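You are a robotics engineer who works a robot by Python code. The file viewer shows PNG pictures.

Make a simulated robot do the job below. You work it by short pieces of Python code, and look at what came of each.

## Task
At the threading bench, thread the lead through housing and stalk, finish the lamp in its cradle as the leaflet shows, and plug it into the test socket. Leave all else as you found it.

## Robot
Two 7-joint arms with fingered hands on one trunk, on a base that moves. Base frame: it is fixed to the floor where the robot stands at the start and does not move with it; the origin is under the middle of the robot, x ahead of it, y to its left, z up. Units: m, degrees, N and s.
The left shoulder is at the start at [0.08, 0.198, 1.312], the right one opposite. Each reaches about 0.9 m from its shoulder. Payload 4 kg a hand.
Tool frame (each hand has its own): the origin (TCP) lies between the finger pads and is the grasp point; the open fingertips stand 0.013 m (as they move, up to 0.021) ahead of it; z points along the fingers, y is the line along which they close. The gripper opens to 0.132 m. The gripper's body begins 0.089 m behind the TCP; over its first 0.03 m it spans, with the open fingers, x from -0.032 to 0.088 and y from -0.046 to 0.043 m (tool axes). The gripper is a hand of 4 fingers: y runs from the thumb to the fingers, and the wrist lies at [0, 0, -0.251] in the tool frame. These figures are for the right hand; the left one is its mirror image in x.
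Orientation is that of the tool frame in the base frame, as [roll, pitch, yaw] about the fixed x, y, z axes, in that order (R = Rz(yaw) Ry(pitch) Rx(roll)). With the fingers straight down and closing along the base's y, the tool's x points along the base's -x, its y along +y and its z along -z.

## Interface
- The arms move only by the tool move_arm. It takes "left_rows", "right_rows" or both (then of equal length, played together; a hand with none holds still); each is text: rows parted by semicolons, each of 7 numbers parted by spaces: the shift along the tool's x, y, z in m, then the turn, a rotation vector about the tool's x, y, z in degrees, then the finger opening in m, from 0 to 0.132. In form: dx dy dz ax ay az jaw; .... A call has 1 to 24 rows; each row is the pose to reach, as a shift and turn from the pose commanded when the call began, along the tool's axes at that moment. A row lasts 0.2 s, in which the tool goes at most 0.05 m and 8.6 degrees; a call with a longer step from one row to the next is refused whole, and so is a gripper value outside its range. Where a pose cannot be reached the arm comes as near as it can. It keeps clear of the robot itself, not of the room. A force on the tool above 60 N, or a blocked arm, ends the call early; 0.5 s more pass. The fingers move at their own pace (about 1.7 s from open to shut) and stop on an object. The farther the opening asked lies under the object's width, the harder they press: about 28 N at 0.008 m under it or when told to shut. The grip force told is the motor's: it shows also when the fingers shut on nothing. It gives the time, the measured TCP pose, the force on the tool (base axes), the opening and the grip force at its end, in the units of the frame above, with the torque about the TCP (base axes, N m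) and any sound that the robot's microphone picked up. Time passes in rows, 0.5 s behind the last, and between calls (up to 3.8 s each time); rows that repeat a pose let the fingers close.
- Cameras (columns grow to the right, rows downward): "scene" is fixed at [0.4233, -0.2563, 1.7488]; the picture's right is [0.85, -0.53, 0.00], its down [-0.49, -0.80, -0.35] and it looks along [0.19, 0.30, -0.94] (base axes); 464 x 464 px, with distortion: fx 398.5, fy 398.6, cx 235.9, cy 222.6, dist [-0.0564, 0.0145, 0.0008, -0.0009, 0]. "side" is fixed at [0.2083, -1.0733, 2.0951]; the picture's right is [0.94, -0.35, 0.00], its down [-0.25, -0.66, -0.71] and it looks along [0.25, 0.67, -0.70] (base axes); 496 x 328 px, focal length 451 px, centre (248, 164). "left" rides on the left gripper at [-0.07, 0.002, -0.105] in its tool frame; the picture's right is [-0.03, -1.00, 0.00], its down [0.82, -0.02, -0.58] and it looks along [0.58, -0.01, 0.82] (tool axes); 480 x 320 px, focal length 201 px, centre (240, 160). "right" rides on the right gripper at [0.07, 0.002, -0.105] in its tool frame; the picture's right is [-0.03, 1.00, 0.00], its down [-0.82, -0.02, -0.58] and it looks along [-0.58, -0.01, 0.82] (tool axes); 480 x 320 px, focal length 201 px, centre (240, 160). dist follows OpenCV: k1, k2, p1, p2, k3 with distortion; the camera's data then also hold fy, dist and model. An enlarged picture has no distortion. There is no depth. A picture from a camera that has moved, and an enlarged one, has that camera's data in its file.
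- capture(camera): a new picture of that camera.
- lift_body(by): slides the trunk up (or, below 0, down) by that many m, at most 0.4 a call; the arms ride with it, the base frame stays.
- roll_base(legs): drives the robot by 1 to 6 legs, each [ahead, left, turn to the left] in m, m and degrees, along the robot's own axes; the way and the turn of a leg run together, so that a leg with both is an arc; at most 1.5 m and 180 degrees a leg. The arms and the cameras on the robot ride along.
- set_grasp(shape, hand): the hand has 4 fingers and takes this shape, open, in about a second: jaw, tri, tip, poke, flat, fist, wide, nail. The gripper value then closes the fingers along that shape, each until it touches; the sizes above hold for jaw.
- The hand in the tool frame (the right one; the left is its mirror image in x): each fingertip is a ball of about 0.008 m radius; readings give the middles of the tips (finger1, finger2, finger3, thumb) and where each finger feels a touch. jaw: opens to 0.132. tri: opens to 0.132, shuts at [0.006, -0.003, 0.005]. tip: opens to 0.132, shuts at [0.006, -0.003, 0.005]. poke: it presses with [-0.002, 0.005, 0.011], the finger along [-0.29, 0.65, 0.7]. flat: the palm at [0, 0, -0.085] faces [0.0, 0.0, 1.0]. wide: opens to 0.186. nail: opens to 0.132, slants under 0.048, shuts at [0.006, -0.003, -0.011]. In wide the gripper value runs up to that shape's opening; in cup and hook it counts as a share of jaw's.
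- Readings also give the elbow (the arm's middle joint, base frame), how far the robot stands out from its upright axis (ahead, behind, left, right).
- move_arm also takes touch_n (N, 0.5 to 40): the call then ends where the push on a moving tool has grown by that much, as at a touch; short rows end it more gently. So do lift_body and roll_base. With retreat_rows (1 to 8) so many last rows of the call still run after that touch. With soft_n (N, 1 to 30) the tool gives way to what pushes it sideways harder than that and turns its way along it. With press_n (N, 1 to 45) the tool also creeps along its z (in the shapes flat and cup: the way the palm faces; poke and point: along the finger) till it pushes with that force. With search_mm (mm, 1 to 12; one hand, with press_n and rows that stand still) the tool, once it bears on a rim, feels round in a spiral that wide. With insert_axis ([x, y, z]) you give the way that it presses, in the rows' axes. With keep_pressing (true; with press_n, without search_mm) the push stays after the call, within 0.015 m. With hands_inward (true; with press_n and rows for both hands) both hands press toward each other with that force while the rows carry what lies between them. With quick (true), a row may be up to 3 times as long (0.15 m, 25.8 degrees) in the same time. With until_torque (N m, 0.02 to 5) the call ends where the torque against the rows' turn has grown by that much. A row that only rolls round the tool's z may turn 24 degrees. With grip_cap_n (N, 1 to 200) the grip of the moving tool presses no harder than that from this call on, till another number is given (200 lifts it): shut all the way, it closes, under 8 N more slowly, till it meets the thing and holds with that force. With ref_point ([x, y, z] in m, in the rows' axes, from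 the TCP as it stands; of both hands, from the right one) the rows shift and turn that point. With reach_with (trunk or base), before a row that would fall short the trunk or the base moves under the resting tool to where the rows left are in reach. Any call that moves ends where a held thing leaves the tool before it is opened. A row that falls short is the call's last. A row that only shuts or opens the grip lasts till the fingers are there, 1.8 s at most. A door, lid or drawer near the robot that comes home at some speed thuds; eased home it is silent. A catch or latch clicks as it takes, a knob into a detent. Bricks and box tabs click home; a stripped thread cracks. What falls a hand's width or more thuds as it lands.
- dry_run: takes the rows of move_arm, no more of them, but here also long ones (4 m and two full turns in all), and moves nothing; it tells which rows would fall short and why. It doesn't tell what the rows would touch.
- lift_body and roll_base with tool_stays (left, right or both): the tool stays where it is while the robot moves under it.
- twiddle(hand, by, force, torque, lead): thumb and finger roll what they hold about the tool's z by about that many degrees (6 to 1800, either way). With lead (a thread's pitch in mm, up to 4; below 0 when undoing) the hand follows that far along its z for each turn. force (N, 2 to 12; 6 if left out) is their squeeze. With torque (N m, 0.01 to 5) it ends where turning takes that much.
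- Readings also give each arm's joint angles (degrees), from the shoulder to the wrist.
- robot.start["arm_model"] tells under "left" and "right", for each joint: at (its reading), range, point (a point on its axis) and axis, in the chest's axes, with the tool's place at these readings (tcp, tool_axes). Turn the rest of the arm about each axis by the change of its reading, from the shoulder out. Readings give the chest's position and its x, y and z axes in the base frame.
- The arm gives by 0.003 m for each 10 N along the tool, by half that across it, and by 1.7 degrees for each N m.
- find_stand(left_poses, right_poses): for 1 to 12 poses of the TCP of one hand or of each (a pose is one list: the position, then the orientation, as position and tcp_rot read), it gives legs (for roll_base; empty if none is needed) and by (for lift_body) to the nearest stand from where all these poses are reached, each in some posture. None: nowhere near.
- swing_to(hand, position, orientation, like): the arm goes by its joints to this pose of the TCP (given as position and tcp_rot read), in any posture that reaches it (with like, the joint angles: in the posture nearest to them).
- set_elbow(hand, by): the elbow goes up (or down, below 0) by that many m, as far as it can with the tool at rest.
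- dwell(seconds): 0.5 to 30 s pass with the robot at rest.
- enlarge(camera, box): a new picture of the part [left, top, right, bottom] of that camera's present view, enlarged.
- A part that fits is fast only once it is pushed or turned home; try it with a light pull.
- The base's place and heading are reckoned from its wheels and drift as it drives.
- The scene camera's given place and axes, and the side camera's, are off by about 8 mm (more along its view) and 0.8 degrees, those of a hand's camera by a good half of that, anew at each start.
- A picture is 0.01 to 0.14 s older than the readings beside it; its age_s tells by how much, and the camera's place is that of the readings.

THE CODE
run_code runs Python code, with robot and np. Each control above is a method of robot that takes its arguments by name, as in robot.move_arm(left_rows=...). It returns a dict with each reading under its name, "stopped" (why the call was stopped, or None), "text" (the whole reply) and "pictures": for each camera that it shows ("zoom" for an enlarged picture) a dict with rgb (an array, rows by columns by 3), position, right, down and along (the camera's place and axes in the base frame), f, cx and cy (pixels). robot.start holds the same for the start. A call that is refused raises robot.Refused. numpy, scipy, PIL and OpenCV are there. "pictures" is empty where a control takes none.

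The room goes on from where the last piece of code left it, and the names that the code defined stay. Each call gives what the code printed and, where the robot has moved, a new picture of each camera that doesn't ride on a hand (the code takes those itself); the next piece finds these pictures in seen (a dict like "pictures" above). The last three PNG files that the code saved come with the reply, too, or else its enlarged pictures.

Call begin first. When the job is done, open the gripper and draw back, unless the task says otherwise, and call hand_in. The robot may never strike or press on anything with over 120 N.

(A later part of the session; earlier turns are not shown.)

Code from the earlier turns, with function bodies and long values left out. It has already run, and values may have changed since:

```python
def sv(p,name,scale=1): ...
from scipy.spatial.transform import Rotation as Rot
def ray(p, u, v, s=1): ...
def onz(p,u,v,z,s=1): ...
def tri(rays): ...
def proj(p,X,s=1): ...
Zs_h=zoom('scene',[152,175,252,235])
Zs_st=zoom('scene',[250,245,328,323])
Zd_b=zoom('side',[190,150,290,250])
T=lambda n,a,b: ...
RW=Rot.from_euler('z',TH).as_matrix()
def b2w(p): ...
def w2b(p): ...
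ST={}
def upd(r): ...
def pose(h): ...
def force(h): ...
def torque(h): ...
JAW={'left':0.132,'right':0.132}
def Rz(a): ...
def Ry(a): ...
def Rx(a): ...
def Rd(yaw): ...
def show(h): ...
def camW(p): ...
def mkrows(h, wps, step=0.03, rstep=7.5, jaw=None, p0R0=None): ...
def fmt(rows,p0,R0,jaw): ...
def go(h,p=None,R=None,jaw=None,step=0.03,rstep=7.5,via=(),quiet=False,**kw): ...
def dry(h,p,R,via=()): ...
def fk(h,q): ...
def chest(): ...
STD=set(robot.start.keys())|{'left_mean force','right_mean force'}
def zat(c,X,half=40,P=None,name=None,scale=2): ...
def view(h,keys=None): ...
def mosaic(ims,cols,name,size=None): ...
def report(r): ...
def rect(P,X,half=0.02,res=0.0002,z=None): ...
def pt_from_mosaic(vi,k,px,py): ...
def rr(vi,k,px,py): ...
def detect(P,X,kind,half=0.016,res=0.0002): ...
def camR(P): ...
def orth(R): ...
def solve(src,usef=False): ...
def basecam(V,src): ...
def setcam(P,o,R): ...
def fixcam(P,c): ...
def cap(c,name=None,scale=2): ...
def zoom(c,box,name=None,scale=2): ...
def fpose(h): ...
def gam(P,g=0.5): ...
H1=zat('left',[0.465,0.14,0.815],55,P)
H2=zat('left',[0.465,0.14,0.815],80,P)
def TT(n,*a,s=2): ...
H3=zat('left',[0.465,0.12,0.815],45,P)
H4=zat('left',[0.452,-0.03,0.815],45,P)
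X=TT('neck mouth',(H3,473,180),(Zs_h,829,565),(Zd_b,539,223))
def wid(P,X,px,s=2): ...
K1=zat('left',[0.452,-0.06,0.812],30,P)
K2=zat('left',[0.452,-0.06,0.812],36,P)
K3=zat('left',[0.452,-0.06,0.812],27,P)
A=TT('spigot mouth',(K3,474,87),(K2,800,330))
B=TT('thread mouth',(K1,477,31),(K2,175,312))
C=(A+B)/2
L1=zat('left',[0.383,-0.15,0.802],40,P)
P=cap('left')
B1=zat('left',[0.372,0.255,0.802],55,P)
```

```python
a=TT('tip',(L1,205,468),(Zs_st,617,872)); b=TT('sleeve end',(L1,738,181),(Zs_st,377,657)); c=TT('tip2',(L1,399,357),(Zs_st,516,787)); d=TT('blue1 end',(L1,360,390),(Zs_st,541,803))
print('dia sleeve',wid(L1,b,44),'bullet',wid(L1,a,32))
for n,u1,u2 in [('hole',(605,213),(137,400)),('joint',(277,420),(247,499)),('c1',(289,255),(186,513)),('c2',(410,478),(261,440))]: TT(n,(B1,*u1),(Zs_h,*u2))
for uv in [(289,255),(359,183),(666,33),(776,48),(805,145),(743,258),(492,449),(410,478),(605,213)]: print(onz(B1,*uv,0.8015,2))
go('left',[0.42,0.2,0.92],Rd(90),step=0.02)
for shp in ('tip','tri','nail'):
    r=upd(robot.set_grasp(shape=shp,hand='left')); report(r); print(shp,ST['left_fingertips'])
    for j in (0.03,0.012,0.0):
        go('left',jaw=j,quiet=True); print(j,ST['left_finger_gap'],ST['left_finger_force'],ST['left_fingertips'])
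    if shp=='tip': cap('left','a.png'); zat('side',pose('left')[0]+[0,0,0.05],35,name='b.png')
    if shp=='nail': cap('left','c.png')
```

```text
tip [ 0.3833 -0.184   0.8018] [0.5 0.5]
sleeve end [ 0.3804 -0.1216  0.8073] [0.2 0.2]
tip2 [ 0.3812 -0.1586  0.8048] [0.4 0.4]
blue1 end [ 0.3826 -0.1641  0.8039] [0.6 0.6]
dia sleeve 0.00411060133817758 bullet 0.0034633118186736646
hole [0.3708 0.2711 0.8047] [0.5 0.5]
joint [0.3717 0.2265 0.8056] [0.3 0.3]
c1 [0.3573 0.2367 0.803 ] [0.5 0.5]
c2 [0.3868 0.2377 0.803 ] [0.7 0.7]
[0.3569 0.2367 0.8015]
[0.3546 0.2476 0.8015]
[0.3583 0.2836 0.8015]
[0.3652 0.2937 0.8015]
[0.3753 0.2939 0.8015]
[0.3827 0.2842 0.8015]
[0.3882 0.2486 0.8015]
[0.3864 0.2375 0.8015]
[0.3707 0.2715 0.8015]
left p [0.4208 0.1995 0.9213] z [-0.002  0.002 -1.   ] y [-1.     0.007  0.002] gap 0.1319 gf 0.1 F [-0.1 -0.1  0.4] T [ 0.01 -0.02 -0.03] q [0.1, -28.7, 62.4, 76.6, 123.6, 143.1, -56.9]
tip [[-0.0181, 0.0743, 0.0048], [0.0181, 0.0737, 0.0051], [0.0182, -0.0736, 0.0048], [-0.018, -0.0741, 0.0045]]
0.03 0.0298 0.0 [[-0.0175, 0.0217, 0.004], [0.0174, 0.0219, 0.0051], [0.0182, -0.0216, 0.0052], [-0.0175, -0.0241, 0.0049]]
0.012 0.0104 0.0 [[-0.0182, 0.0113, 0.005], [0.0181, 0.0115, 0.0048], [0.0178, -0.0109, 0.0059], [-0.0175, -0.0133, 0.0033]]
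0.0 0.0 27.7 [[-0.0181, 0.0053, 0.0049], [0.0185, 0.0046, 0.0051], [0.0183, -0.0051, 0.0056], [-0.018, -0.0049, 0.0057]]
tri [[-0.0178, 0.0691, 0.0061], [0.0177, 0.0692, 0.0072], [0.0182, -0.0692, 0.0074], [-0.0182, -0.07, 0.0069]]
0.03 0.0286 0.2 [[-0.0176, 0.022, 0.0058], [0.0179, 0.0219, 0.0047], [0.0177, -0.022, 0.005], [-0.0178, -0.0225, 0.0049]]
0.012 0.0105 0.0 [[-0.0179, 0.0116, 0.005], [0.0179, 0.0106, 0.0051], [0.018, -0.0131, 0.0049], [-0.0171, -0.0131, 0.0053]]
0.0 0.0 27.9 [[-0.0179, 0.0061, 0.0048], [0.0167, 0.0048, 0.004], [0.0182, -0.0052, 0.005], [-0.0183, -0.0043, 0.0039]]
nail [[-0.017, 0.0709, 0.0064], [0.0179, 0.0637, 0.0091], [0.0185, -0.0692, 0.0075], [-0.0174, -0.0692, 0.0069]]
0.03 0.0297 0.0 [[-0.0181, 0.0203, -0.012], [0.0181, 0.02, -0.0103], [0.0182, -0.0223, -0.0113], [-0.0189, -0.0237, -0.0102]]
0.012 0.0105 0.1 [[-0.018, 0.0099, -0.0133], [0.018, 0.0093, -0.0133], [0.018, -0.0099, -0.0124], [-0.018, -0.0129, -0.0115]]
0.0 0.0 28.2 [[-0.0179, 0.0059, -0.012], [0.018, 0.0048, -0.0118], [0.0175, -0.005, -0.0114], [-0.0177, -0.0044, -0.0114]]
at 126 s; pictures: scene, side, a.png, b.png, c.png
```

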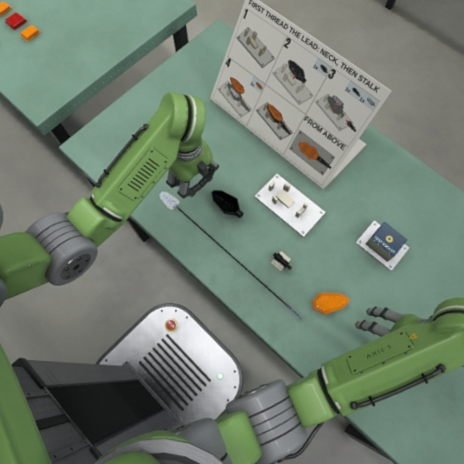

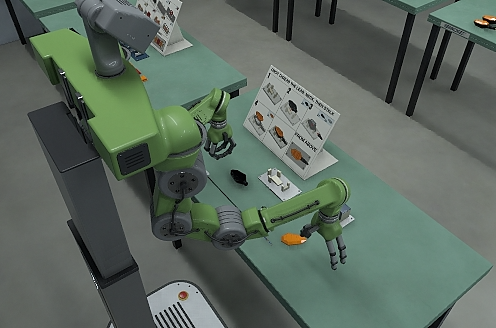

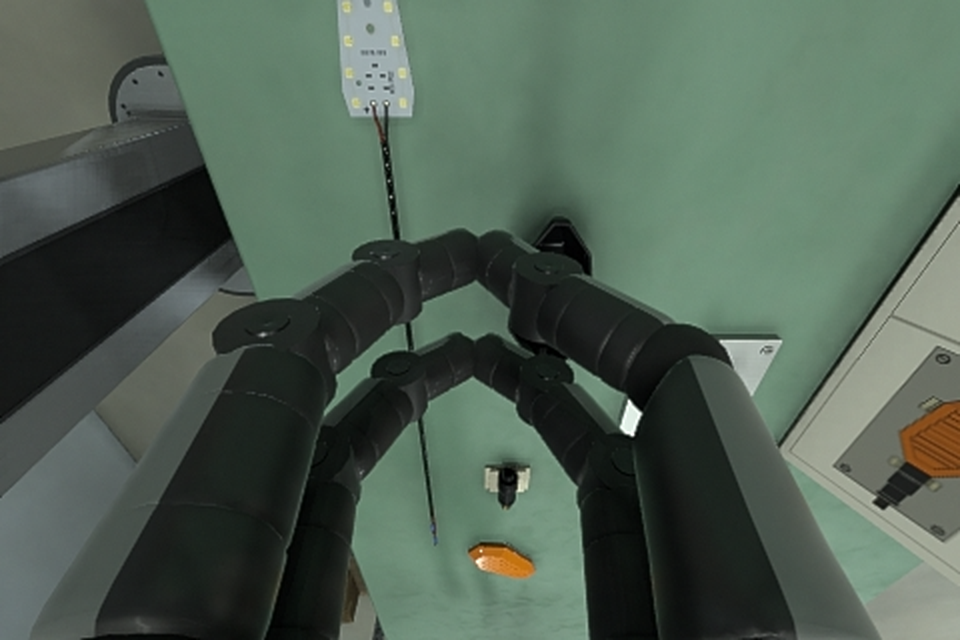

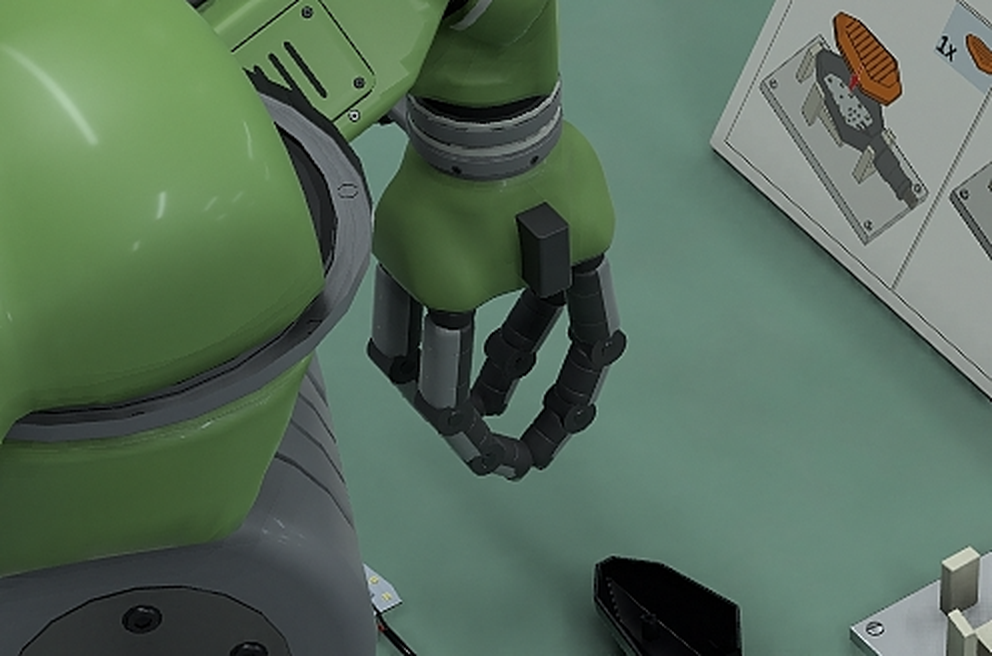

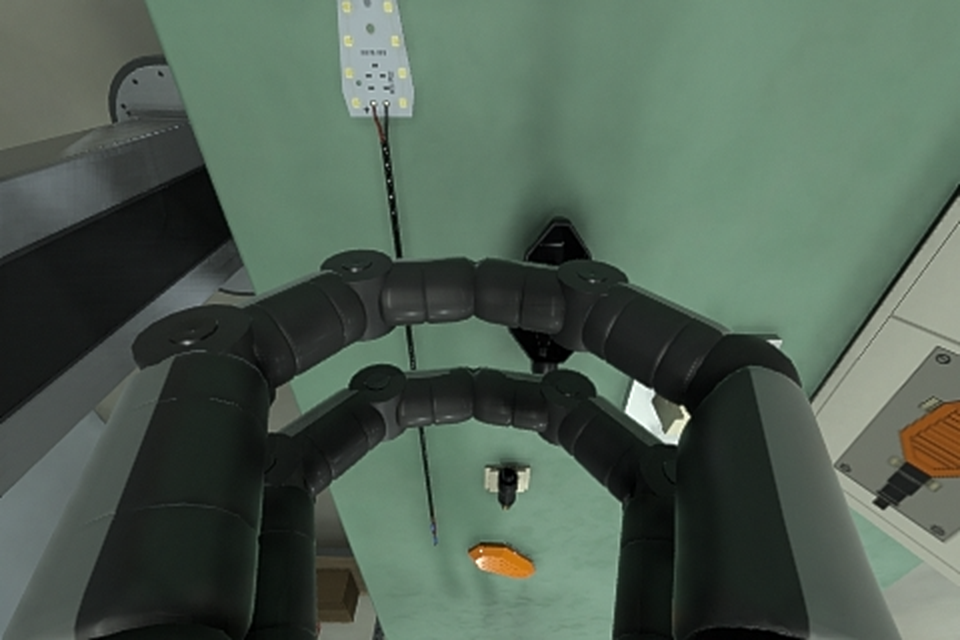

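```python
r=upd(robot.set_grasp(shape='jaw',hand='left')); JAW['left']=0.132
go('left',jaw=0.0,quiet=True); print(ST['left_fingertips']); Pj=cap('left')
go('left',jaw=0.02,quiet=True); print(ST['left_fingertips'])
go('left',[0.380,-0.088,0.90],Rd(91.5),step=0.025)
go('left',[0.380,-0.088,0.835],step=0.01)
P=cap('left'); print(P['tool'][0])
mosaic([Pj,P],2,'a.png',(720,480))
```

```text
[[-0.0177, 0.0042, 0.0054], [0.0182, 0.0037, 0.0045], [0.0184, -0.0047, 0.0046], [-0.018, -0.0055, 0.0046]]
[[-0.0181, 0.0179, 0.0045], [0.0176, 0.018, 0.0052], [0.0181, -0.018, 0.0052], [-0.0181, -0.0183, 0.0048]]
left p [ 0.3771 -0.0892  0.8989] z [ 0.007  0.004 -1.   ] y [-1.    -0.024 -0.007] gap 0.0197 gf 0.1 F [0.1 0.1 0.3] T [-0.01 -0.02  0.01] q [-44.3, -5.8, 42.4, 72.1, 126.2, 139.2, -8.0]
left p [ 0.3825 -0.0872  0.8339] z [ 0.005  0.004 -1.   ] y [-1.    -0.024 -0.005] gap 0.0197 gf 0.0 F [-0.2 -0.1 -0.1] T [-0.02  0.01  0.  ] q [-43.5, -1.8, 30.9, 70.7, 136.6, 123.6, 1.7]
[ 0.3821 -0.0874  0.8339]
at 139 s; pictures: scene, side, a.png
```

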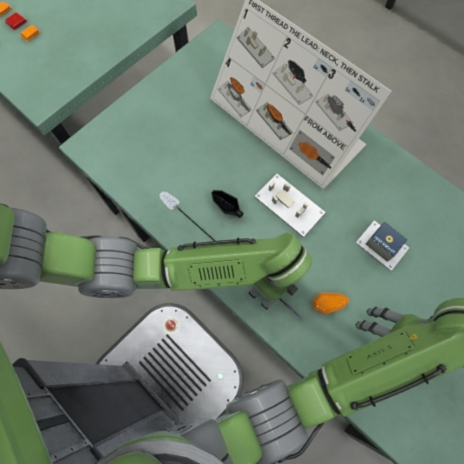

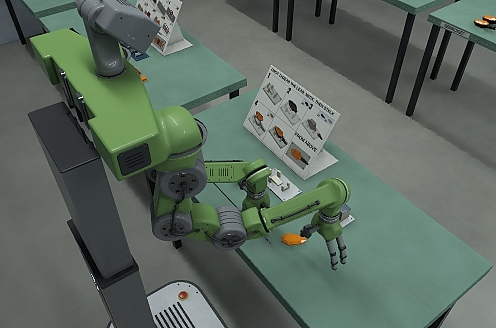

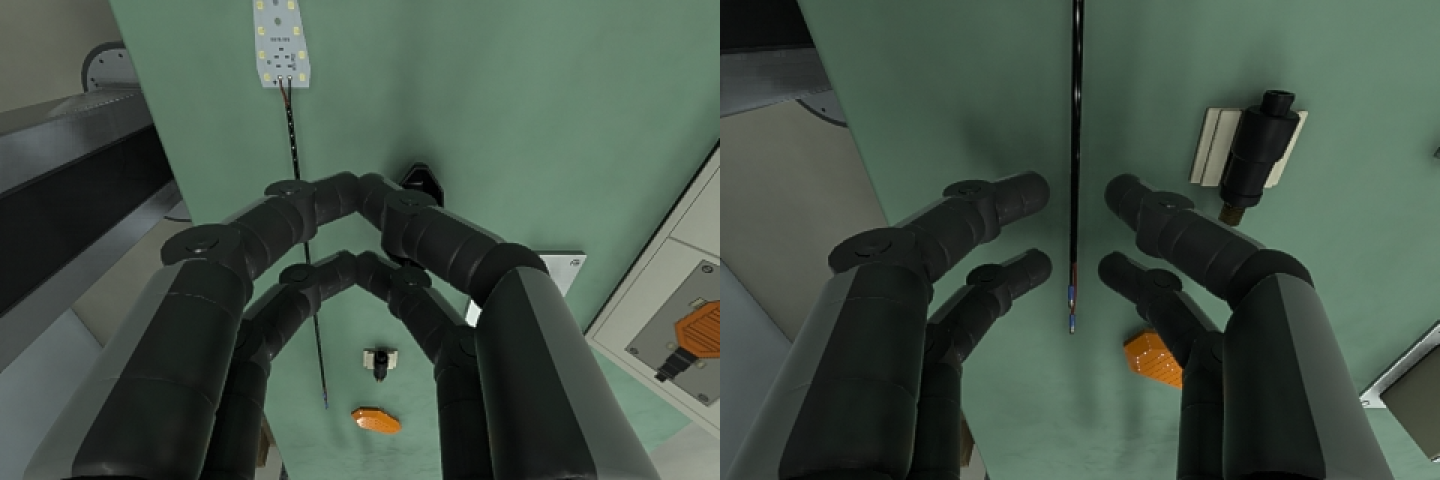

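```python
CMD={h:fpose(h) for h in('left','right')}
def blend(h,w):
    p,R=CMD[h]; pm,Rm=fpose(h)
    CMD[h]=(p+w*(pm-p),R@Rot.from_rotvec(w*Rot.from_matrix(R.T@Rm).as_rotvec()).as_matrix()); return pm,Rm
def sh(h,pm=None):
    p,R=pm or fpose(h)
    print(h,'p',p,'z',R[:,2].round(3),'x',R[:,0].round(3),'gap',ST[h+'_finger_gap'],'gf',ST[h+'_finger_force'],'F',force(h).round(1),'q',[int(a) for a in ST[h+'_joint angles']])
def mv(h,p=None,R=None,jaw=None,d=None,step=0.02,rstep=6,via=(),quiet=False,w=0.3,hold=0,**kw):
    p0,R0=CMD[h]
    if p is None:p=p0
    if d is not None:p=np.array(p)+np.array(d)
    if R is None:R=R0
    if jaw is not None: JAW[h]=jaw
    rows=mkrows(h,list(via)+[(p,R)],step,rstep,p0R0=(p0,R0)); rows+=[rows[-1]]*hold; bad=False
    while rows:
        ch,rows=rows[:24],rows[24:]
        r=upd(robot.move_arm(**{h+'_rows':fmt(ch,p0,R0,JAW[h])},**kw)); report(r)
        if r['stopped'] or 'out of reach' in r['text'] or any(k in kw for k in('press_n','soft_n')): bad=True; break
        p0,R0=ch[-1]
    CMD[h]=(p0,R0); pm=blend(h,1 if bad else w)
    r['bad']=bad
    if not quiet: sh(h,pm)
    return r
def grip(h,jaw,**kw): return mv(h,jaw=jaw,w=0,**kw)
def mf(h,t=1.0):
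    r=upd(robot.dwell(seconds=t)); return RW.T@np.array(r[h+'_mean force'])
print(onz(P,(1077-720)/1.5,30/1.5,0.802),onz(P,(1074-720)/1.5,240/1.5,0.802),onz(P,(1072-720)/1.5,333/1.5,0.802))
mv('left',[0.3805,-0.088,0.822],Rd(91.5),step=0.006)
r=mv('left',d=[0,0,-0.02],step=0.002,touch_n=2.5); print(r['text'][:0]); print(ST['left_fingertips'])
print(mf('left'))
P=cap('left'); zat('left',P['tool'][0]+[0,0,-0.008],50,P,'a.png');
```

```text
[ 0.3792 -0.0182  0.802 ] [ 0.3817 -0.108   0.802 ] [ 0.3834 -0.1845  0.802 ]
left p [ 0.3816 -0.0873  0.8229] z [-0.001 -0.002 -1.   ] x [ 0.024 -1.     0.002] gap 0.0197 gf 0.0 F [ 0.2 -0.9 -0.5] q [-43, -1, 29, 70, 138, 121, 3]
STOPPED: stopped in row 6 (left hand): the force on the tool changed by as much as was asked; the commanded pose now lies on the row's line, as far along as the tool got
  > stopped in row 6 (left hand): the force on the tool changed by as much as was asked; the commanded pose now lies on the row's line, as far along as the tool got
left p [ 0.3804 -0.0876  0.8151] z [-0.002 -0.002 -1.   ] x [ 0.023 -1.     0.002] gap 0.0198 gf 0.1 F [ 0.3 -0.4 -0.2] q [-43, 0, 28, 69, 139, 119, 4]

[[-0.0181, 0.0179, 0.0045], [0.0176, 0.018, 0.0052], [0.0181, -0.018, 0.0052], [-0.0181, -0.0183, 0.0048]]
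[-0.2337  0.1337 -0.03  ]
at 143 s; pictures: scene, side, a.png
```

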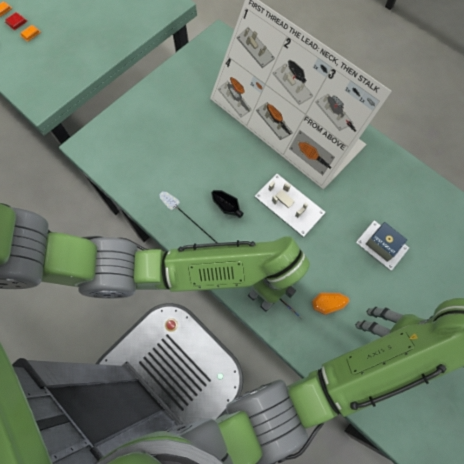

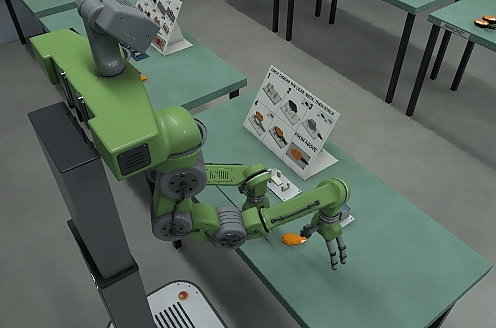

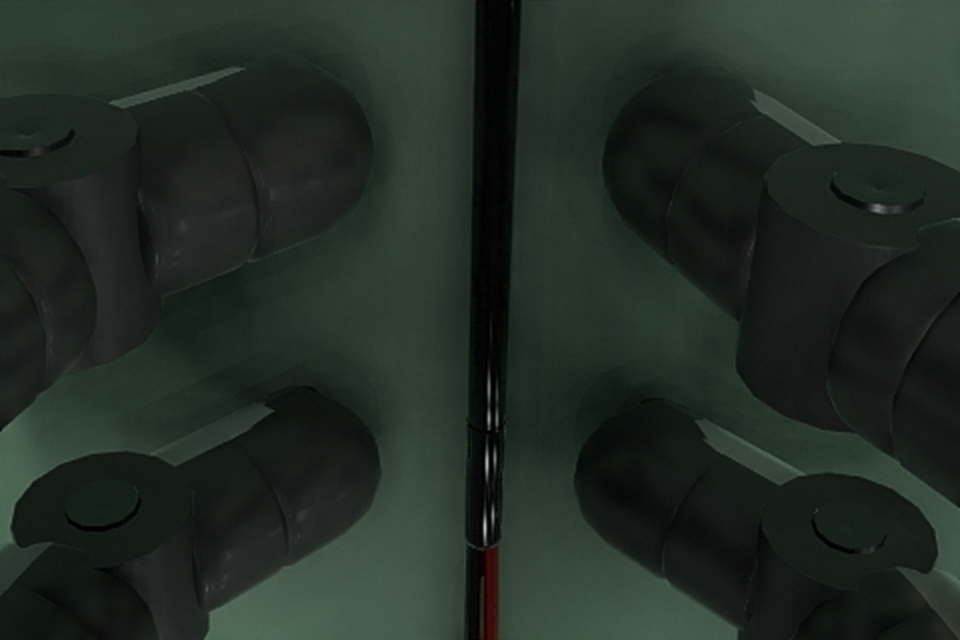

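```python
def report(r):
    if r.get('stopped'): print('STOPPED:',r['stopped'][:110])
    for l in r['text'].split('\n'):
        k=l.split(':')[0]
        if k not in STD and l.strip() and 'joints allow' not in k and not l.startswith('stopped in'): print('  >',l)
mv('left',d=[0.0007,0,-0.0008],quiet=True)
grip('left',0.0,grip_cap_n=12,hold=2); print(ST['left_fingertips'])
P=cap('left'); a=zat('left',P['tool'][0]+[0,0,-0.008],50,P)
mv('left',d=[0,0,0.03],step=0.005); print(ST['left_fingertips'])
P=cap('left'); b=zat('left',P['tool'][0]+[0,-0.02,-0.008],70,P)
mosaic([gam(a,0.7),gam(b,0.7)],2,'a.png',(720,480))
```

```text
> left_touch: [-, [0.0174, 0.0181, 0.0143], -, -]
  > left_touch: [-, [0.0178, 0.0065, 0.0141], [0.0178, 0.0, 0.0099], [-0.0177, -0.0049, 0.0125]]
left p [ 0.3826 -0.088   0.8149] z [-0.001 -0.003 -1.   ] x [ 0.024 -1.     0.003] gap 0.0 gf 0.2 F [0.2 0.1 4.1] q [-43, 0, 27, 69, 139, 119, 4]
[[-0.0181, 0.0091, 0.0054], [0.0178, 0.0083, 0.0064], [0.0174, -0.0057, 0.0059], [-0.0187, -0.0063, 0.0058]]
left p [ 0.3809 -0.0871  0.8439] z [-0.    -0.002 -1.   ] x [ 0.024 -1.     0.002] gap 0.0 gf 11.8 F [0.5 0.7 0.1] q [-43, -2, 32, 71, 135, 126, 0]
[[-0.0184, 0.004, 0.005], [0.0181, 0.0051, 0.0044], [0.0175, -0.0026, 0.0047], [-0.0186, -0.0024, 0.005]]
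at 148 s; pictures: scene, side, a.png
```

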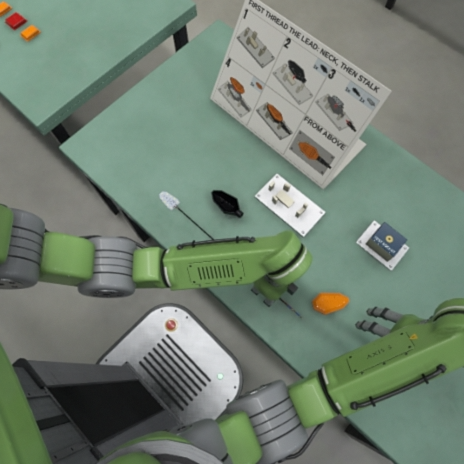

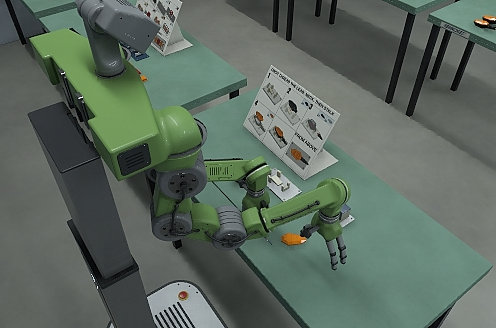

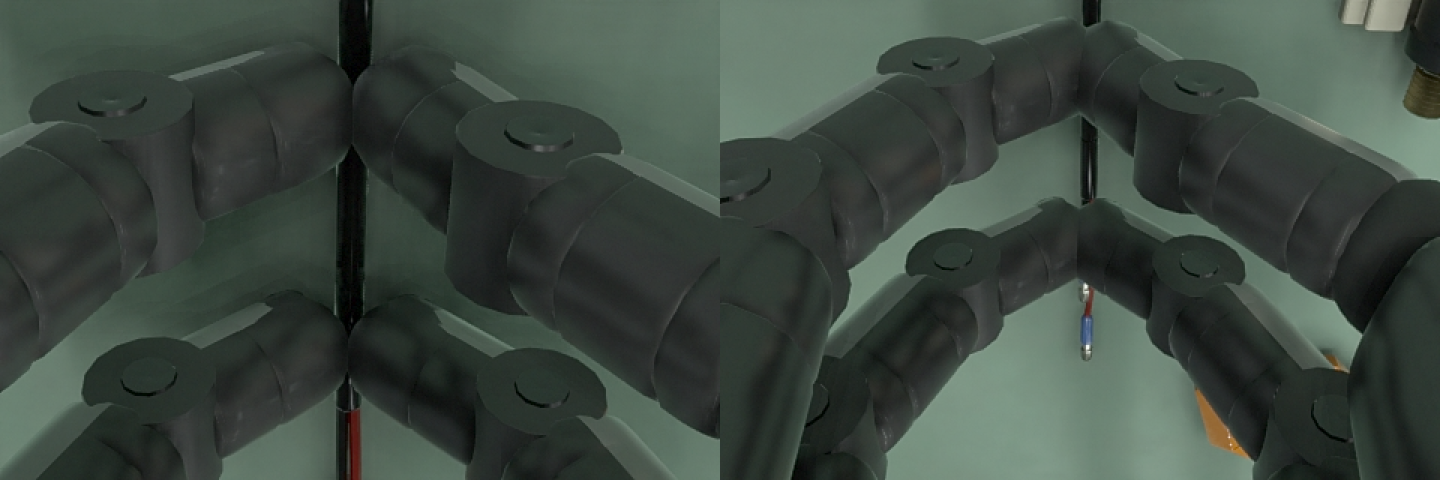

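```python
grip('left',0.016,hold=2)
mv('left',[0.3815,-0.088,0.817],step=0.006)
P=cap('left'); print(onz(P,240,20,0.802)); 
r=mv('left',press_n=5,hold=5); print(ST['left_fingertips'])
r=mv('left',jaw=0.0,press_n=5,hold=10,grip_cap_n=15); print(ST['left_fingertips'])
P=cap('left'); a=zat('left',P['tool'][0]+[0,0,-0.008],50,P)
mv('left',d=[0,0,0.02],step=0.003); print(ST['left_fingertips'])
P=cap('left'); b=zat('left',P['tool'][0]+[0,-0.02,-0.008],70,P)
mosaic([gam(a,0.7),gam(b,0.7)],2,'a.png',(720,480))
```

```text
left p [ 0.3813 -0.0872  0.8436] z [-0.001 -0.002 -1.   ] x [ 0.024 -1.     0.002] gap 0.0147 gf 0.0 F [ 0.   0.4 -0.7] q [-43, -2, 32, 71, 135, 126, 0]
left p [ 0.3813 -0.0885  0.8171] z [-0.003 -0.002 -1.   ] x [ 0.024 -1.     0.002] gap 0.0147 gf 0.1 F [0.2 0.  0.3] q [-43, 0, 28, 69, 139, 119, 4]
[ 0.3794 -0.019   0.802 ]
  > left_touch: [[-0.019, 0.0147, 0.0136], [0.0181, 0.0143, 0.014], [0.0173, -0.0135, 0.0137], [-0.0189, -0.0187, 0.0144]]
left p [ 0.3826 -0.0877  0.8147] z [-0.002 -0.001 -1.   ] x [ 0.025 -1.     0.001] gap 0.0162 gf 0.0 F [-1.6  1.   3.5] q [-43, 0, 27, 69, 139, 119, 4]
[[-0.0171, 0.0156, 0.0044], [0.0182, 0.0157, 0.0052], [0.0188, -0.0161, 0.0054], [-0.0179, -0.0163, 0.0048]]
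left p [ 0.3819 -0.0892  0.8159] z [ 0.001 -0.005 -1.   ] x [ 0.024 -1.     0.005] gap 0.0 gf 15.0 F [-2.2  1.5  6.6] q [-43, 0, 27, 69, 139, 119, 4]
[[-0.0178, 0.0068, 0.006], [0.018, 0.0035, 0.0047], [0.0186, -0.0046, 0.0039], [-0.0182, -0.0011, 0.0054]]
left p [ 0.3825 -0.0889  0.8332] z [ 0.001 -0.003 -1.   ] x [ 0.024 -1.     0.003] gap 0.0 gf 15.1 F [ 0.4 -0.9  0.3] q [-43, -1, 30, 70, 137, 123, 1]
[[-0.0178, 0.0068, 0.006], [0.018, 0.0035, 0.0047], [0.0186, -0.0046, 0.0039], [-0.0182, -0.0011, 0.0054]]
at 160 s; pictures: scene, side, a.png
```

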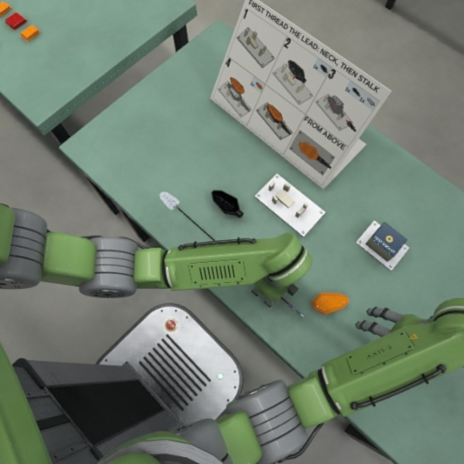

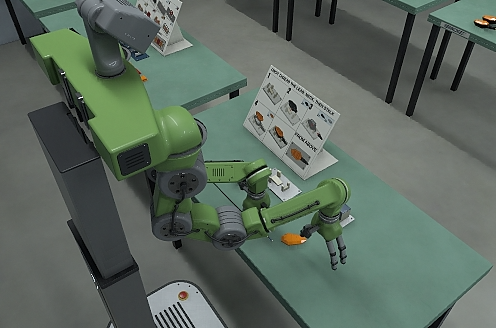

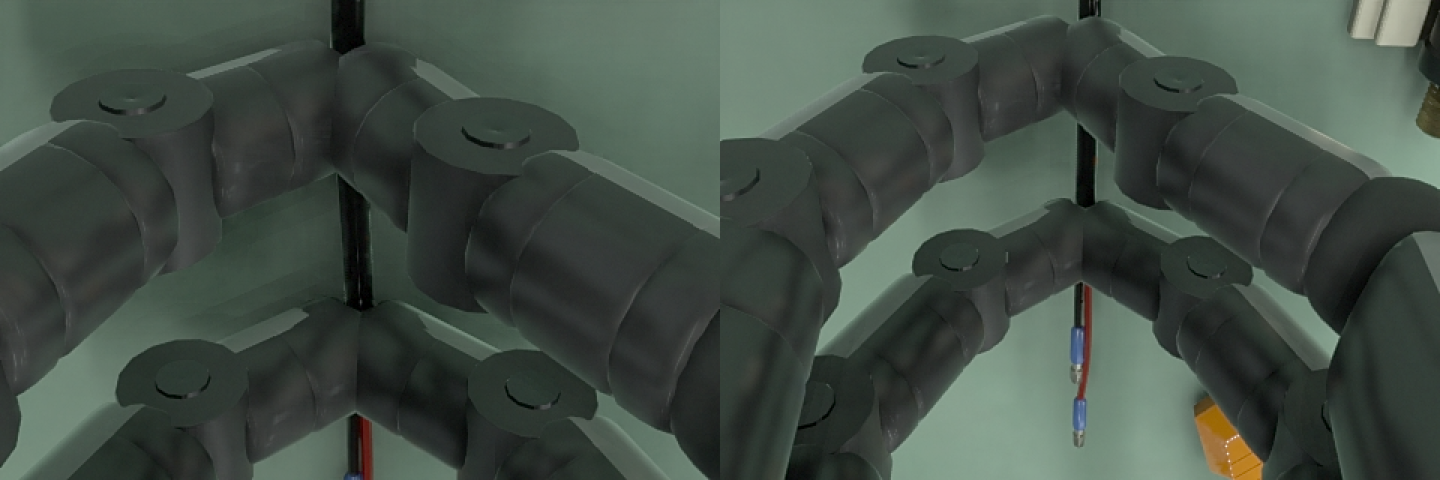

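```python
r=mv('left',d=[0,0,0.02],step=0.004); print([l for l in r['text'].split('\n') if 'touch' in l])
P=cap('left'); A=zat('left',P['tool'][0]+[0,-0.07,-0.012],30,P,'a.png')
Sc=zat('scene',[0.38,-0.1,0.82],70,name='b.png')
```

```text
left p [ 0.3821 -0.0883  0.8524] z [ 0.    -0.003 -1.   ] x [ 0.024 -1.     0.003] gap 0.0 gf 14.8 F [-0.2 -0.1 -0.1] q [-43, -2, 33, 71, 134, 128, -1]
[]
at 167 s; pictures: scene, side, a.png, b.png
```

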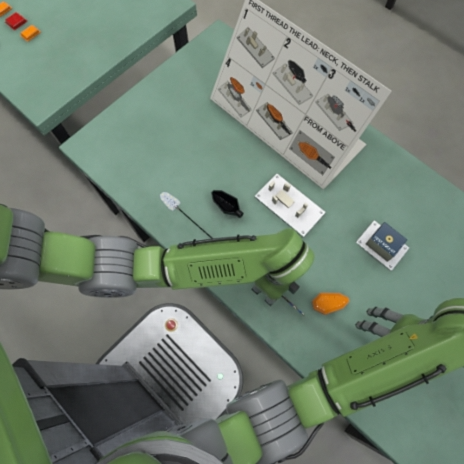

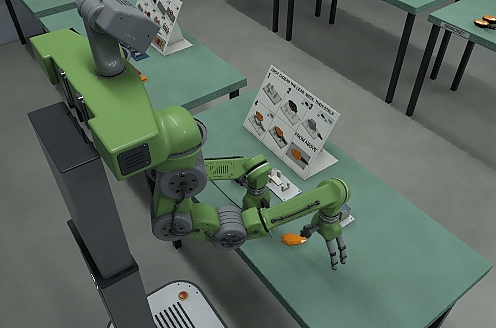

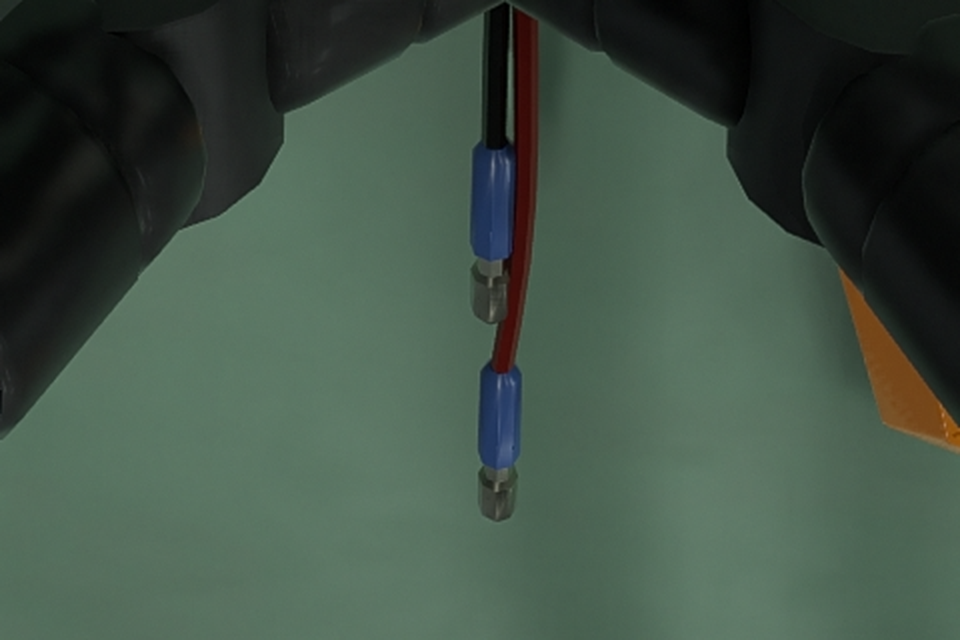

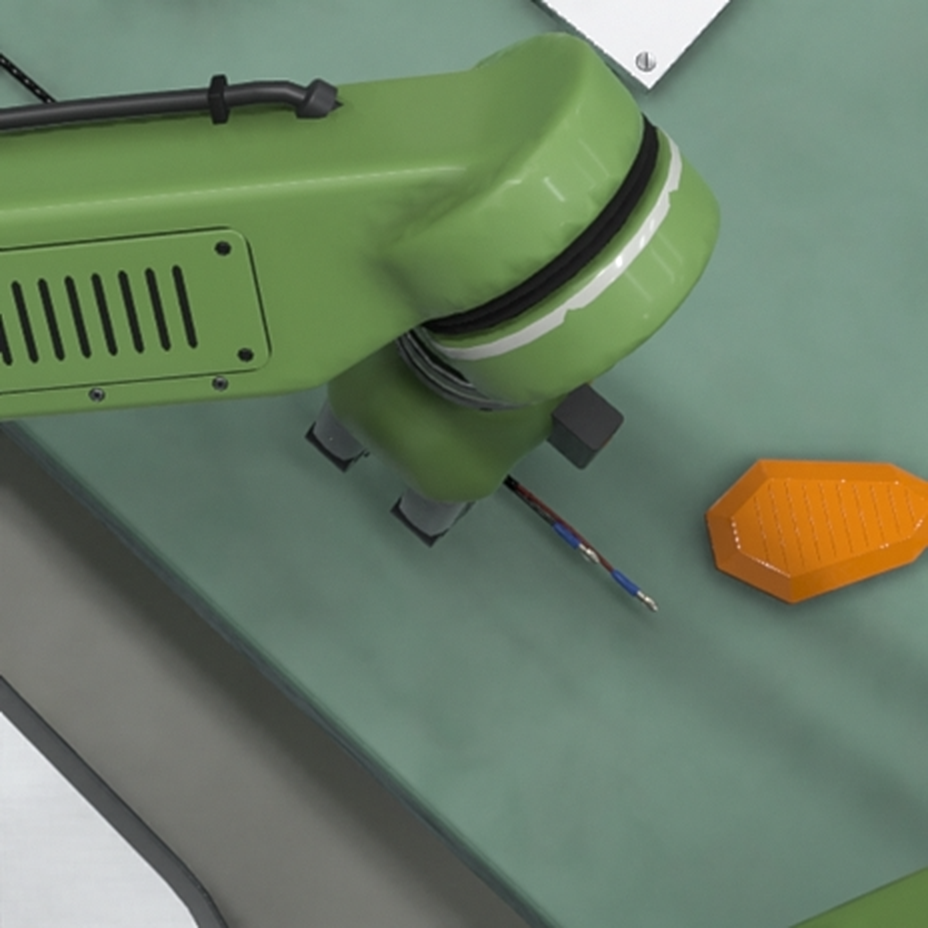

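```python
pt,Rt=P['tool']
for n,a,b in [('tip',(497,517),(656,609)),('blue1',(503,366),(613,572)),('tip2',(490,320),(598,561)),('blue2',(494,146),(555,525))]:
    X=TT(n,(A,*a),(Sc,*b)); print('   tool',Rt.T@(X-pt))
Sd=zat('side',[0.38,0.0,0.82],45,name='a.png')
cap('left','b.png');
```

```text
tip [ 0.3844 -0.1826  0.842 ] [0.5 0.5]
   tool [0.0943 0.     0.0106]
blue1 [ 0.384  -0.1638  0.8405] [0.5 0.5]
   tool [ 0.0756 -0.0001  0.012 ]
tip2 [ 0.3829 -0.1576  0.8409] [0.3 0.3]
   tool [0.0693 0.0008 0.0116]
blue2 [ 0.3823 -0.1388  0.8396] [0.5 0.5]
   tool [0.0505 0.001  0.0128]
at 171 s; pictures: a.png, b.png
```

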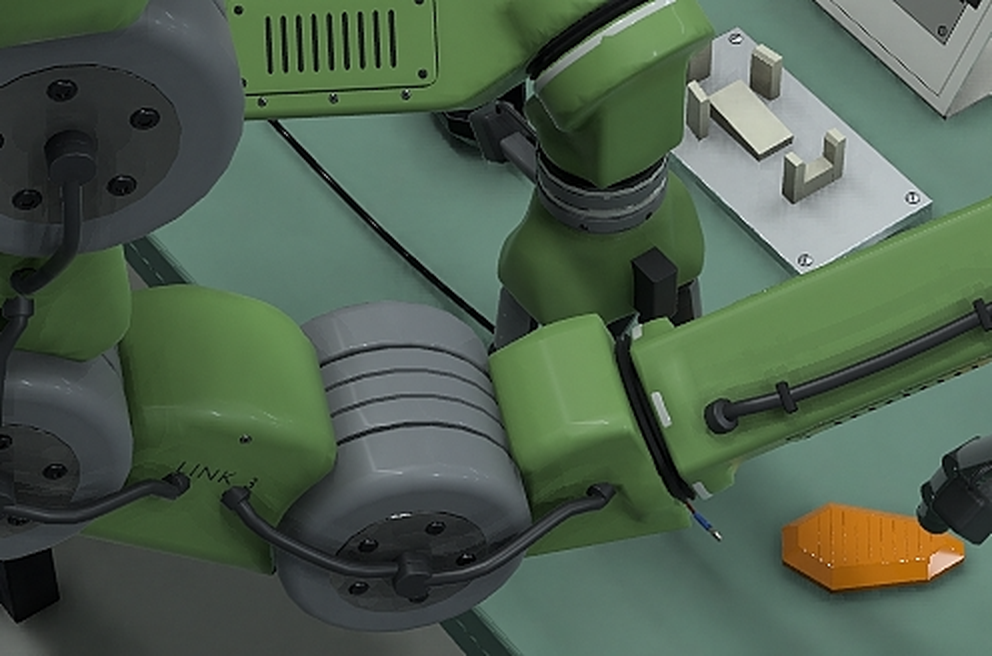

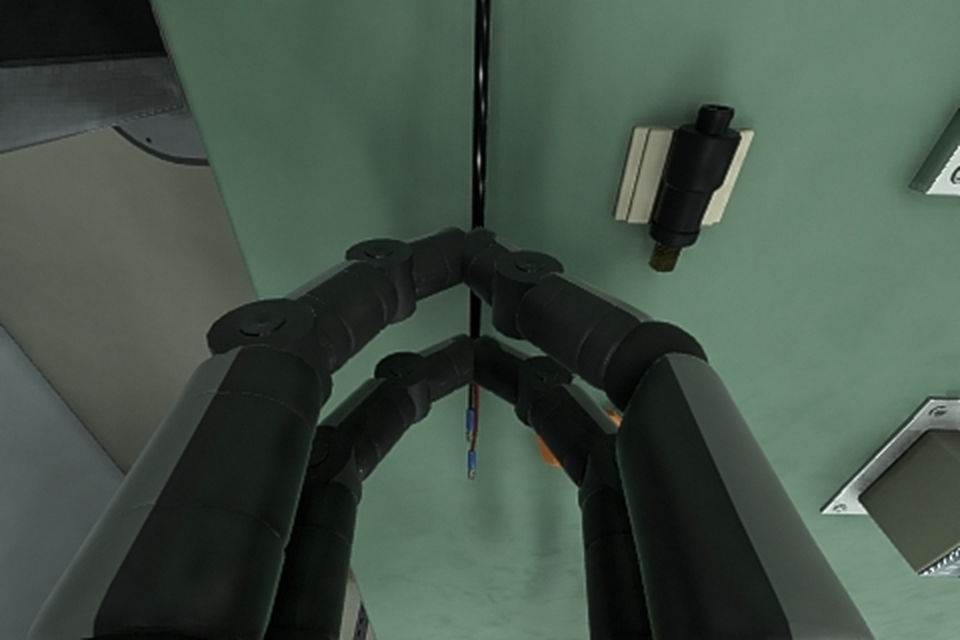

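```python
TIP=np.array([0.0943,0,0.0106])
S=cap('scene'); print(onz(S,222,22,0.8),onz(S,62,145,0.8))
mv('left',[0.385,0.06,0.853],Rd(90),step=0.012)
a=zoom('scene',[40,60,300,320])
mv('left',[0.40,0.16,0.853],Rd(90),step=0.012)
b=zoom('scene',[40,60,300,320])
mosaic([a,b],2,'a.png')
```

```text
[0.9119 0.6025 0.8   ] [0.2786 0.6045 0.8   ]
left p [0.3836 0.0614 0.8527] z [-0.001  0.006 -1.   ] x [ 0.007 -1.    -0.006] gap 0.0 gf 15.3 F [ 0.  -1.  -0.4] q [-24, -21, 41, 84, 131, 131, -23]
left p [0.3999 0.16   0.8525] z [-0.003  0.003 -1.   ] x [-0.003 -1.    -0.003] gap 0.0 gf 15.0 F [0.7 0.2 0.1] q [-7, -24, 43, 84, 132, 130, -40]
at 181 s; pictures: scene, side, a.png
```

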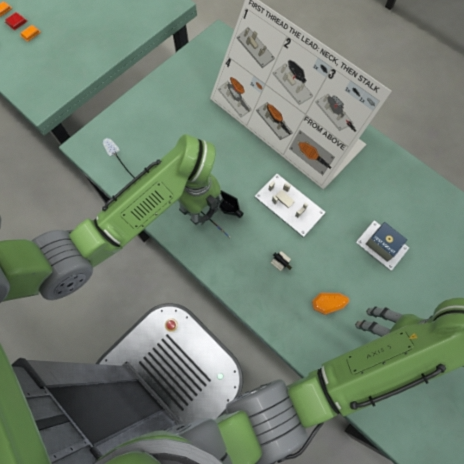

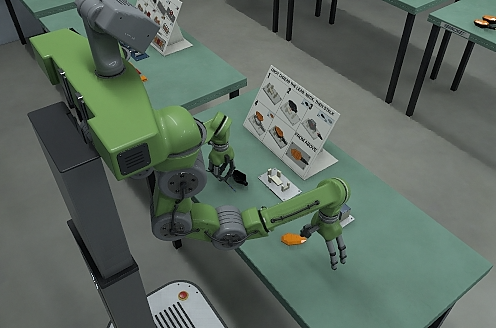

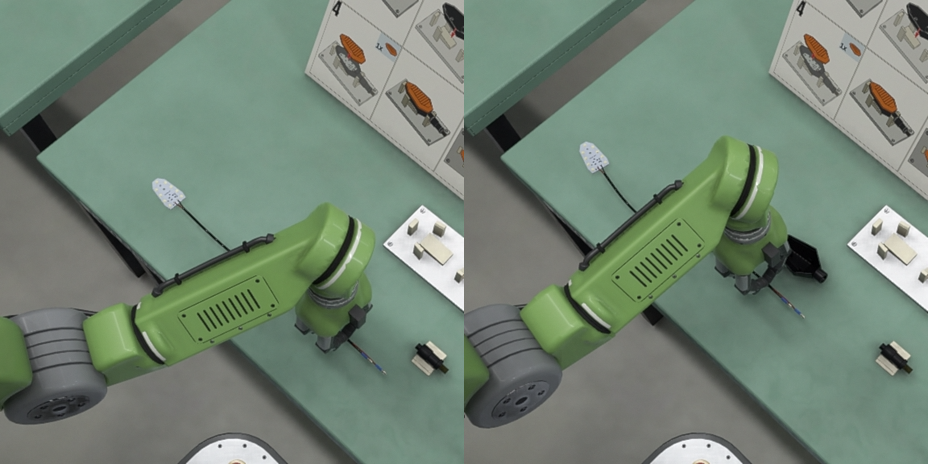

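```python
Rn=Rx(4)@Rd(91.4); dirn=Rn[:,0]
mouth=np.array([0.4655,0.1065,0.8212])
def tcp_for(tip,R,T=None): return np.array(tip)-R@(TIP if T is None else T)
mv('left',[0.43,0.215,0.856],step=0.01)
mv('left',tcp_for(mouth-0.014*dirn+[0,0,0.02],Rn),Rn,step=0.008)
P=cap('left'); a=zat('left',mouth,35,P)
mv('left',tcp_for(mouth-0.014*dirn+[0,0,0.002],Rn),Rn,step=0.004)
P=cap('left'); A=zat('left',mouth,35,P); 
mosaic([gam(a),gam(A)],2,'a.png',(720,480))
Sc=zat('scene',mouth,39); sv(gam(Sc,0.6),'b.png',2)
```

```text
left p [0.4293 0.2151 0.8548] z [-0.004  0.003 -1.   ] x [-0.002 -1.    -0.003] gap 0.0 gf 14.9 F [ 0.4 -0.3  0.3] q [2, -20, 44, 78, 132, 130, -49]
left p [0.4622 0.2145 0.8584] z [-0.001  0.065 -0.998] x [ 0.029 -0.997 -0.065] gap 0.0 gf 15.3 F [ 0.2 -1.4  0.6] q [0, -12, 42, 73, 129, 129, -45]
left p [0.4617 0.2144 0.8409] z [ 0.     0.069 -0.998] x [ 0.023 -0.997 -0.069] gap 0.0 gf 14.6 F [ 0.4 -0.7  0.2] q [0, -11, 39, 72, 131, 125, -43]
at 195 s; pictures: scene, side, a.png, b.png
```

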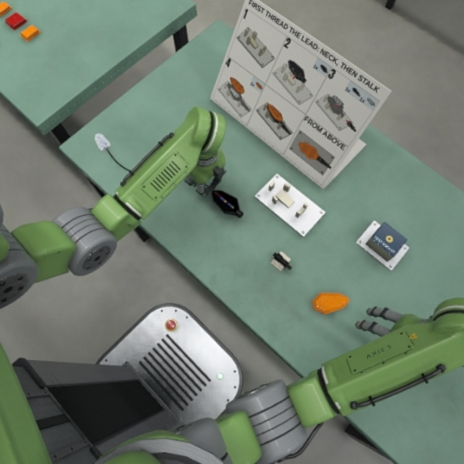

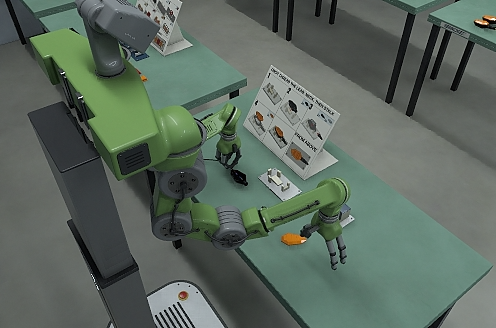

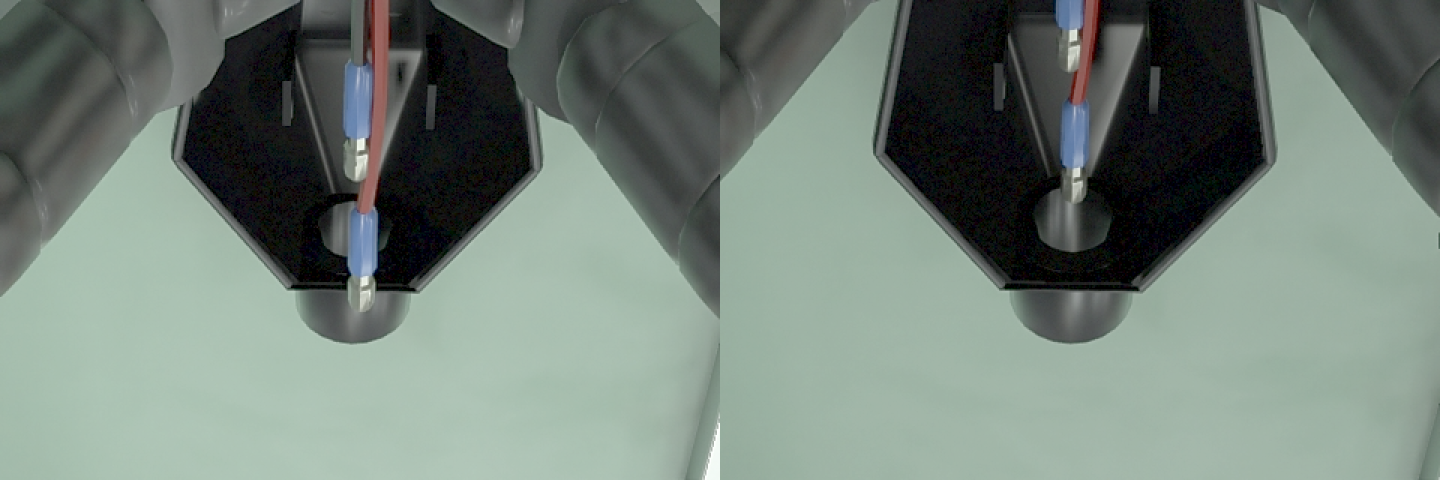

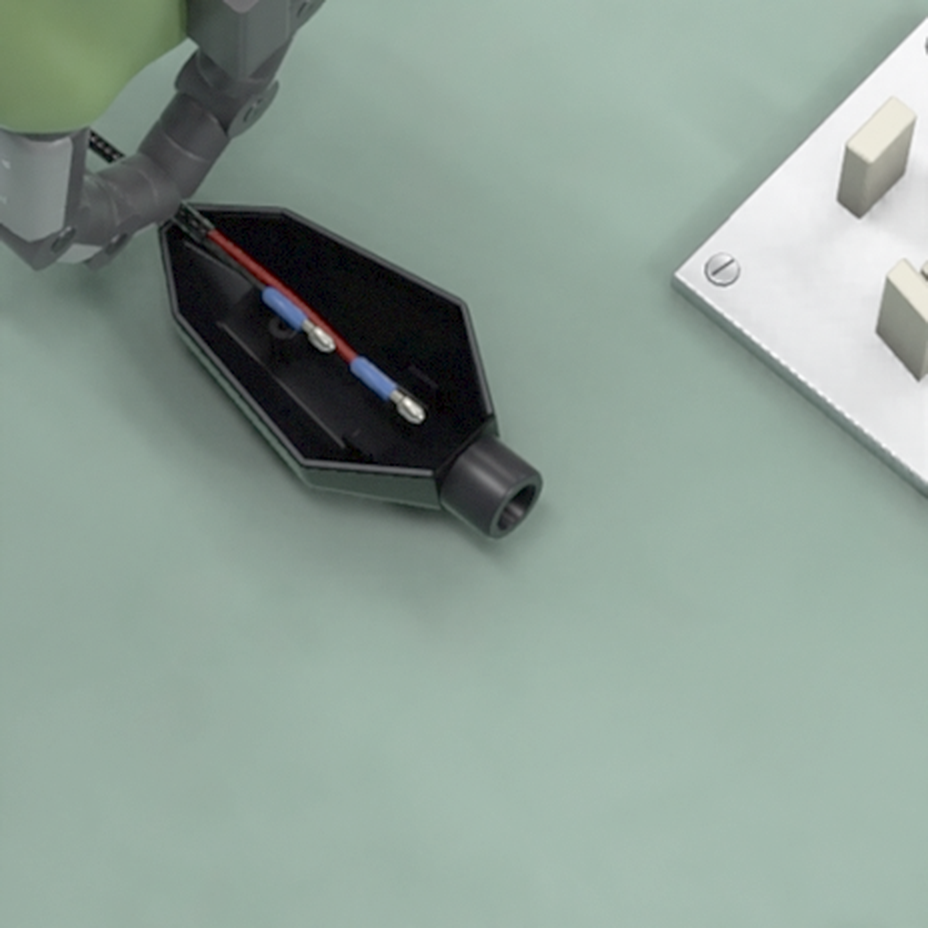

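```python
k=960/720
tp=TT('tip',(A,(1074-720)*k,200*k),(Sc,424,418))
m=TT('mouth',(A,(1072-720)*k,219*k),(H1,476,477))
TT('rear near',(A,(1002-720)*k,290*k),(Sc,436,471)); TT('rear far',(A,(1143-720)*k,291*k),(Sc,495,417))
o,d=ray(A,(1072-720)*k,219*k,2); print('mouth on y',o+d*(0.1075-o[1])/d[1], wid(A,m,78*k))
```

```text
tip [0.4653 0.1198 0.8251] [0.9 0.9]
mouth [0.4646 0.1077 0.819 ] [0.1 0.1]
rear near [0.4565 0.108  0.8308] [1.1 1.1]
rear far [0.4749 0.1078 0.8297] [0.5 0.5]
mouth on y [0.4645 0.1075 0.8188] 0.010987521495384784
at 195 s; pictures: none, as the robot has not moved
```

```python
mv('left',d=[0,0,-0.0038],step=0.002,w=0)
dd=np.array([0.0244,-1,-0.04])
mv('left',d=dd*0.016,step=0.003,w=0)
P=cap('left'); a=zat('left',mouth,35,P)
mv('left',d=dd*0.018,step=0.003,w=0)
P=cap('left'); A=zat('left',mouth,35,P); 
mosaic([gam(a),gam(A)],2,'a.png',(720,480))
Sc=zat('scene',mouth,39); sv(gam(Sc,0.6),'b.png',1.5)
```

```text
left p [0.4617 0.2141 0.8368] z [ 0.     0.07  -0.998] x [ 0.023 -0.997 -0.07 ] gap 0.0 gf 15.3 F [ 0.5  0.4 -1.4] q [0, -11, 39, 72, 132, 124, -42]
left p [0.4626 0.1984 0.8365] z [-0.     0.07  -0.998] x [ 0.022 -0.997 -0.07 ] gap 0.0 gf 15.1 F [ 0.5 -0.1  0. ] q [-2, -11, 38, 72, 132, 124, -40]
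left p [0.4624 0.1795 0.8363] z [ 0.001  0.07  -0.998] x [ 0.023 -0.997 -0.07 ] gap 0.0 gf 14.9 F [ 0.  -0.7 -0.1] q [-5, -10, 38, 72, 132, 124, -37]
at 207 s; pictures: scene, side, a.png, b.png
```

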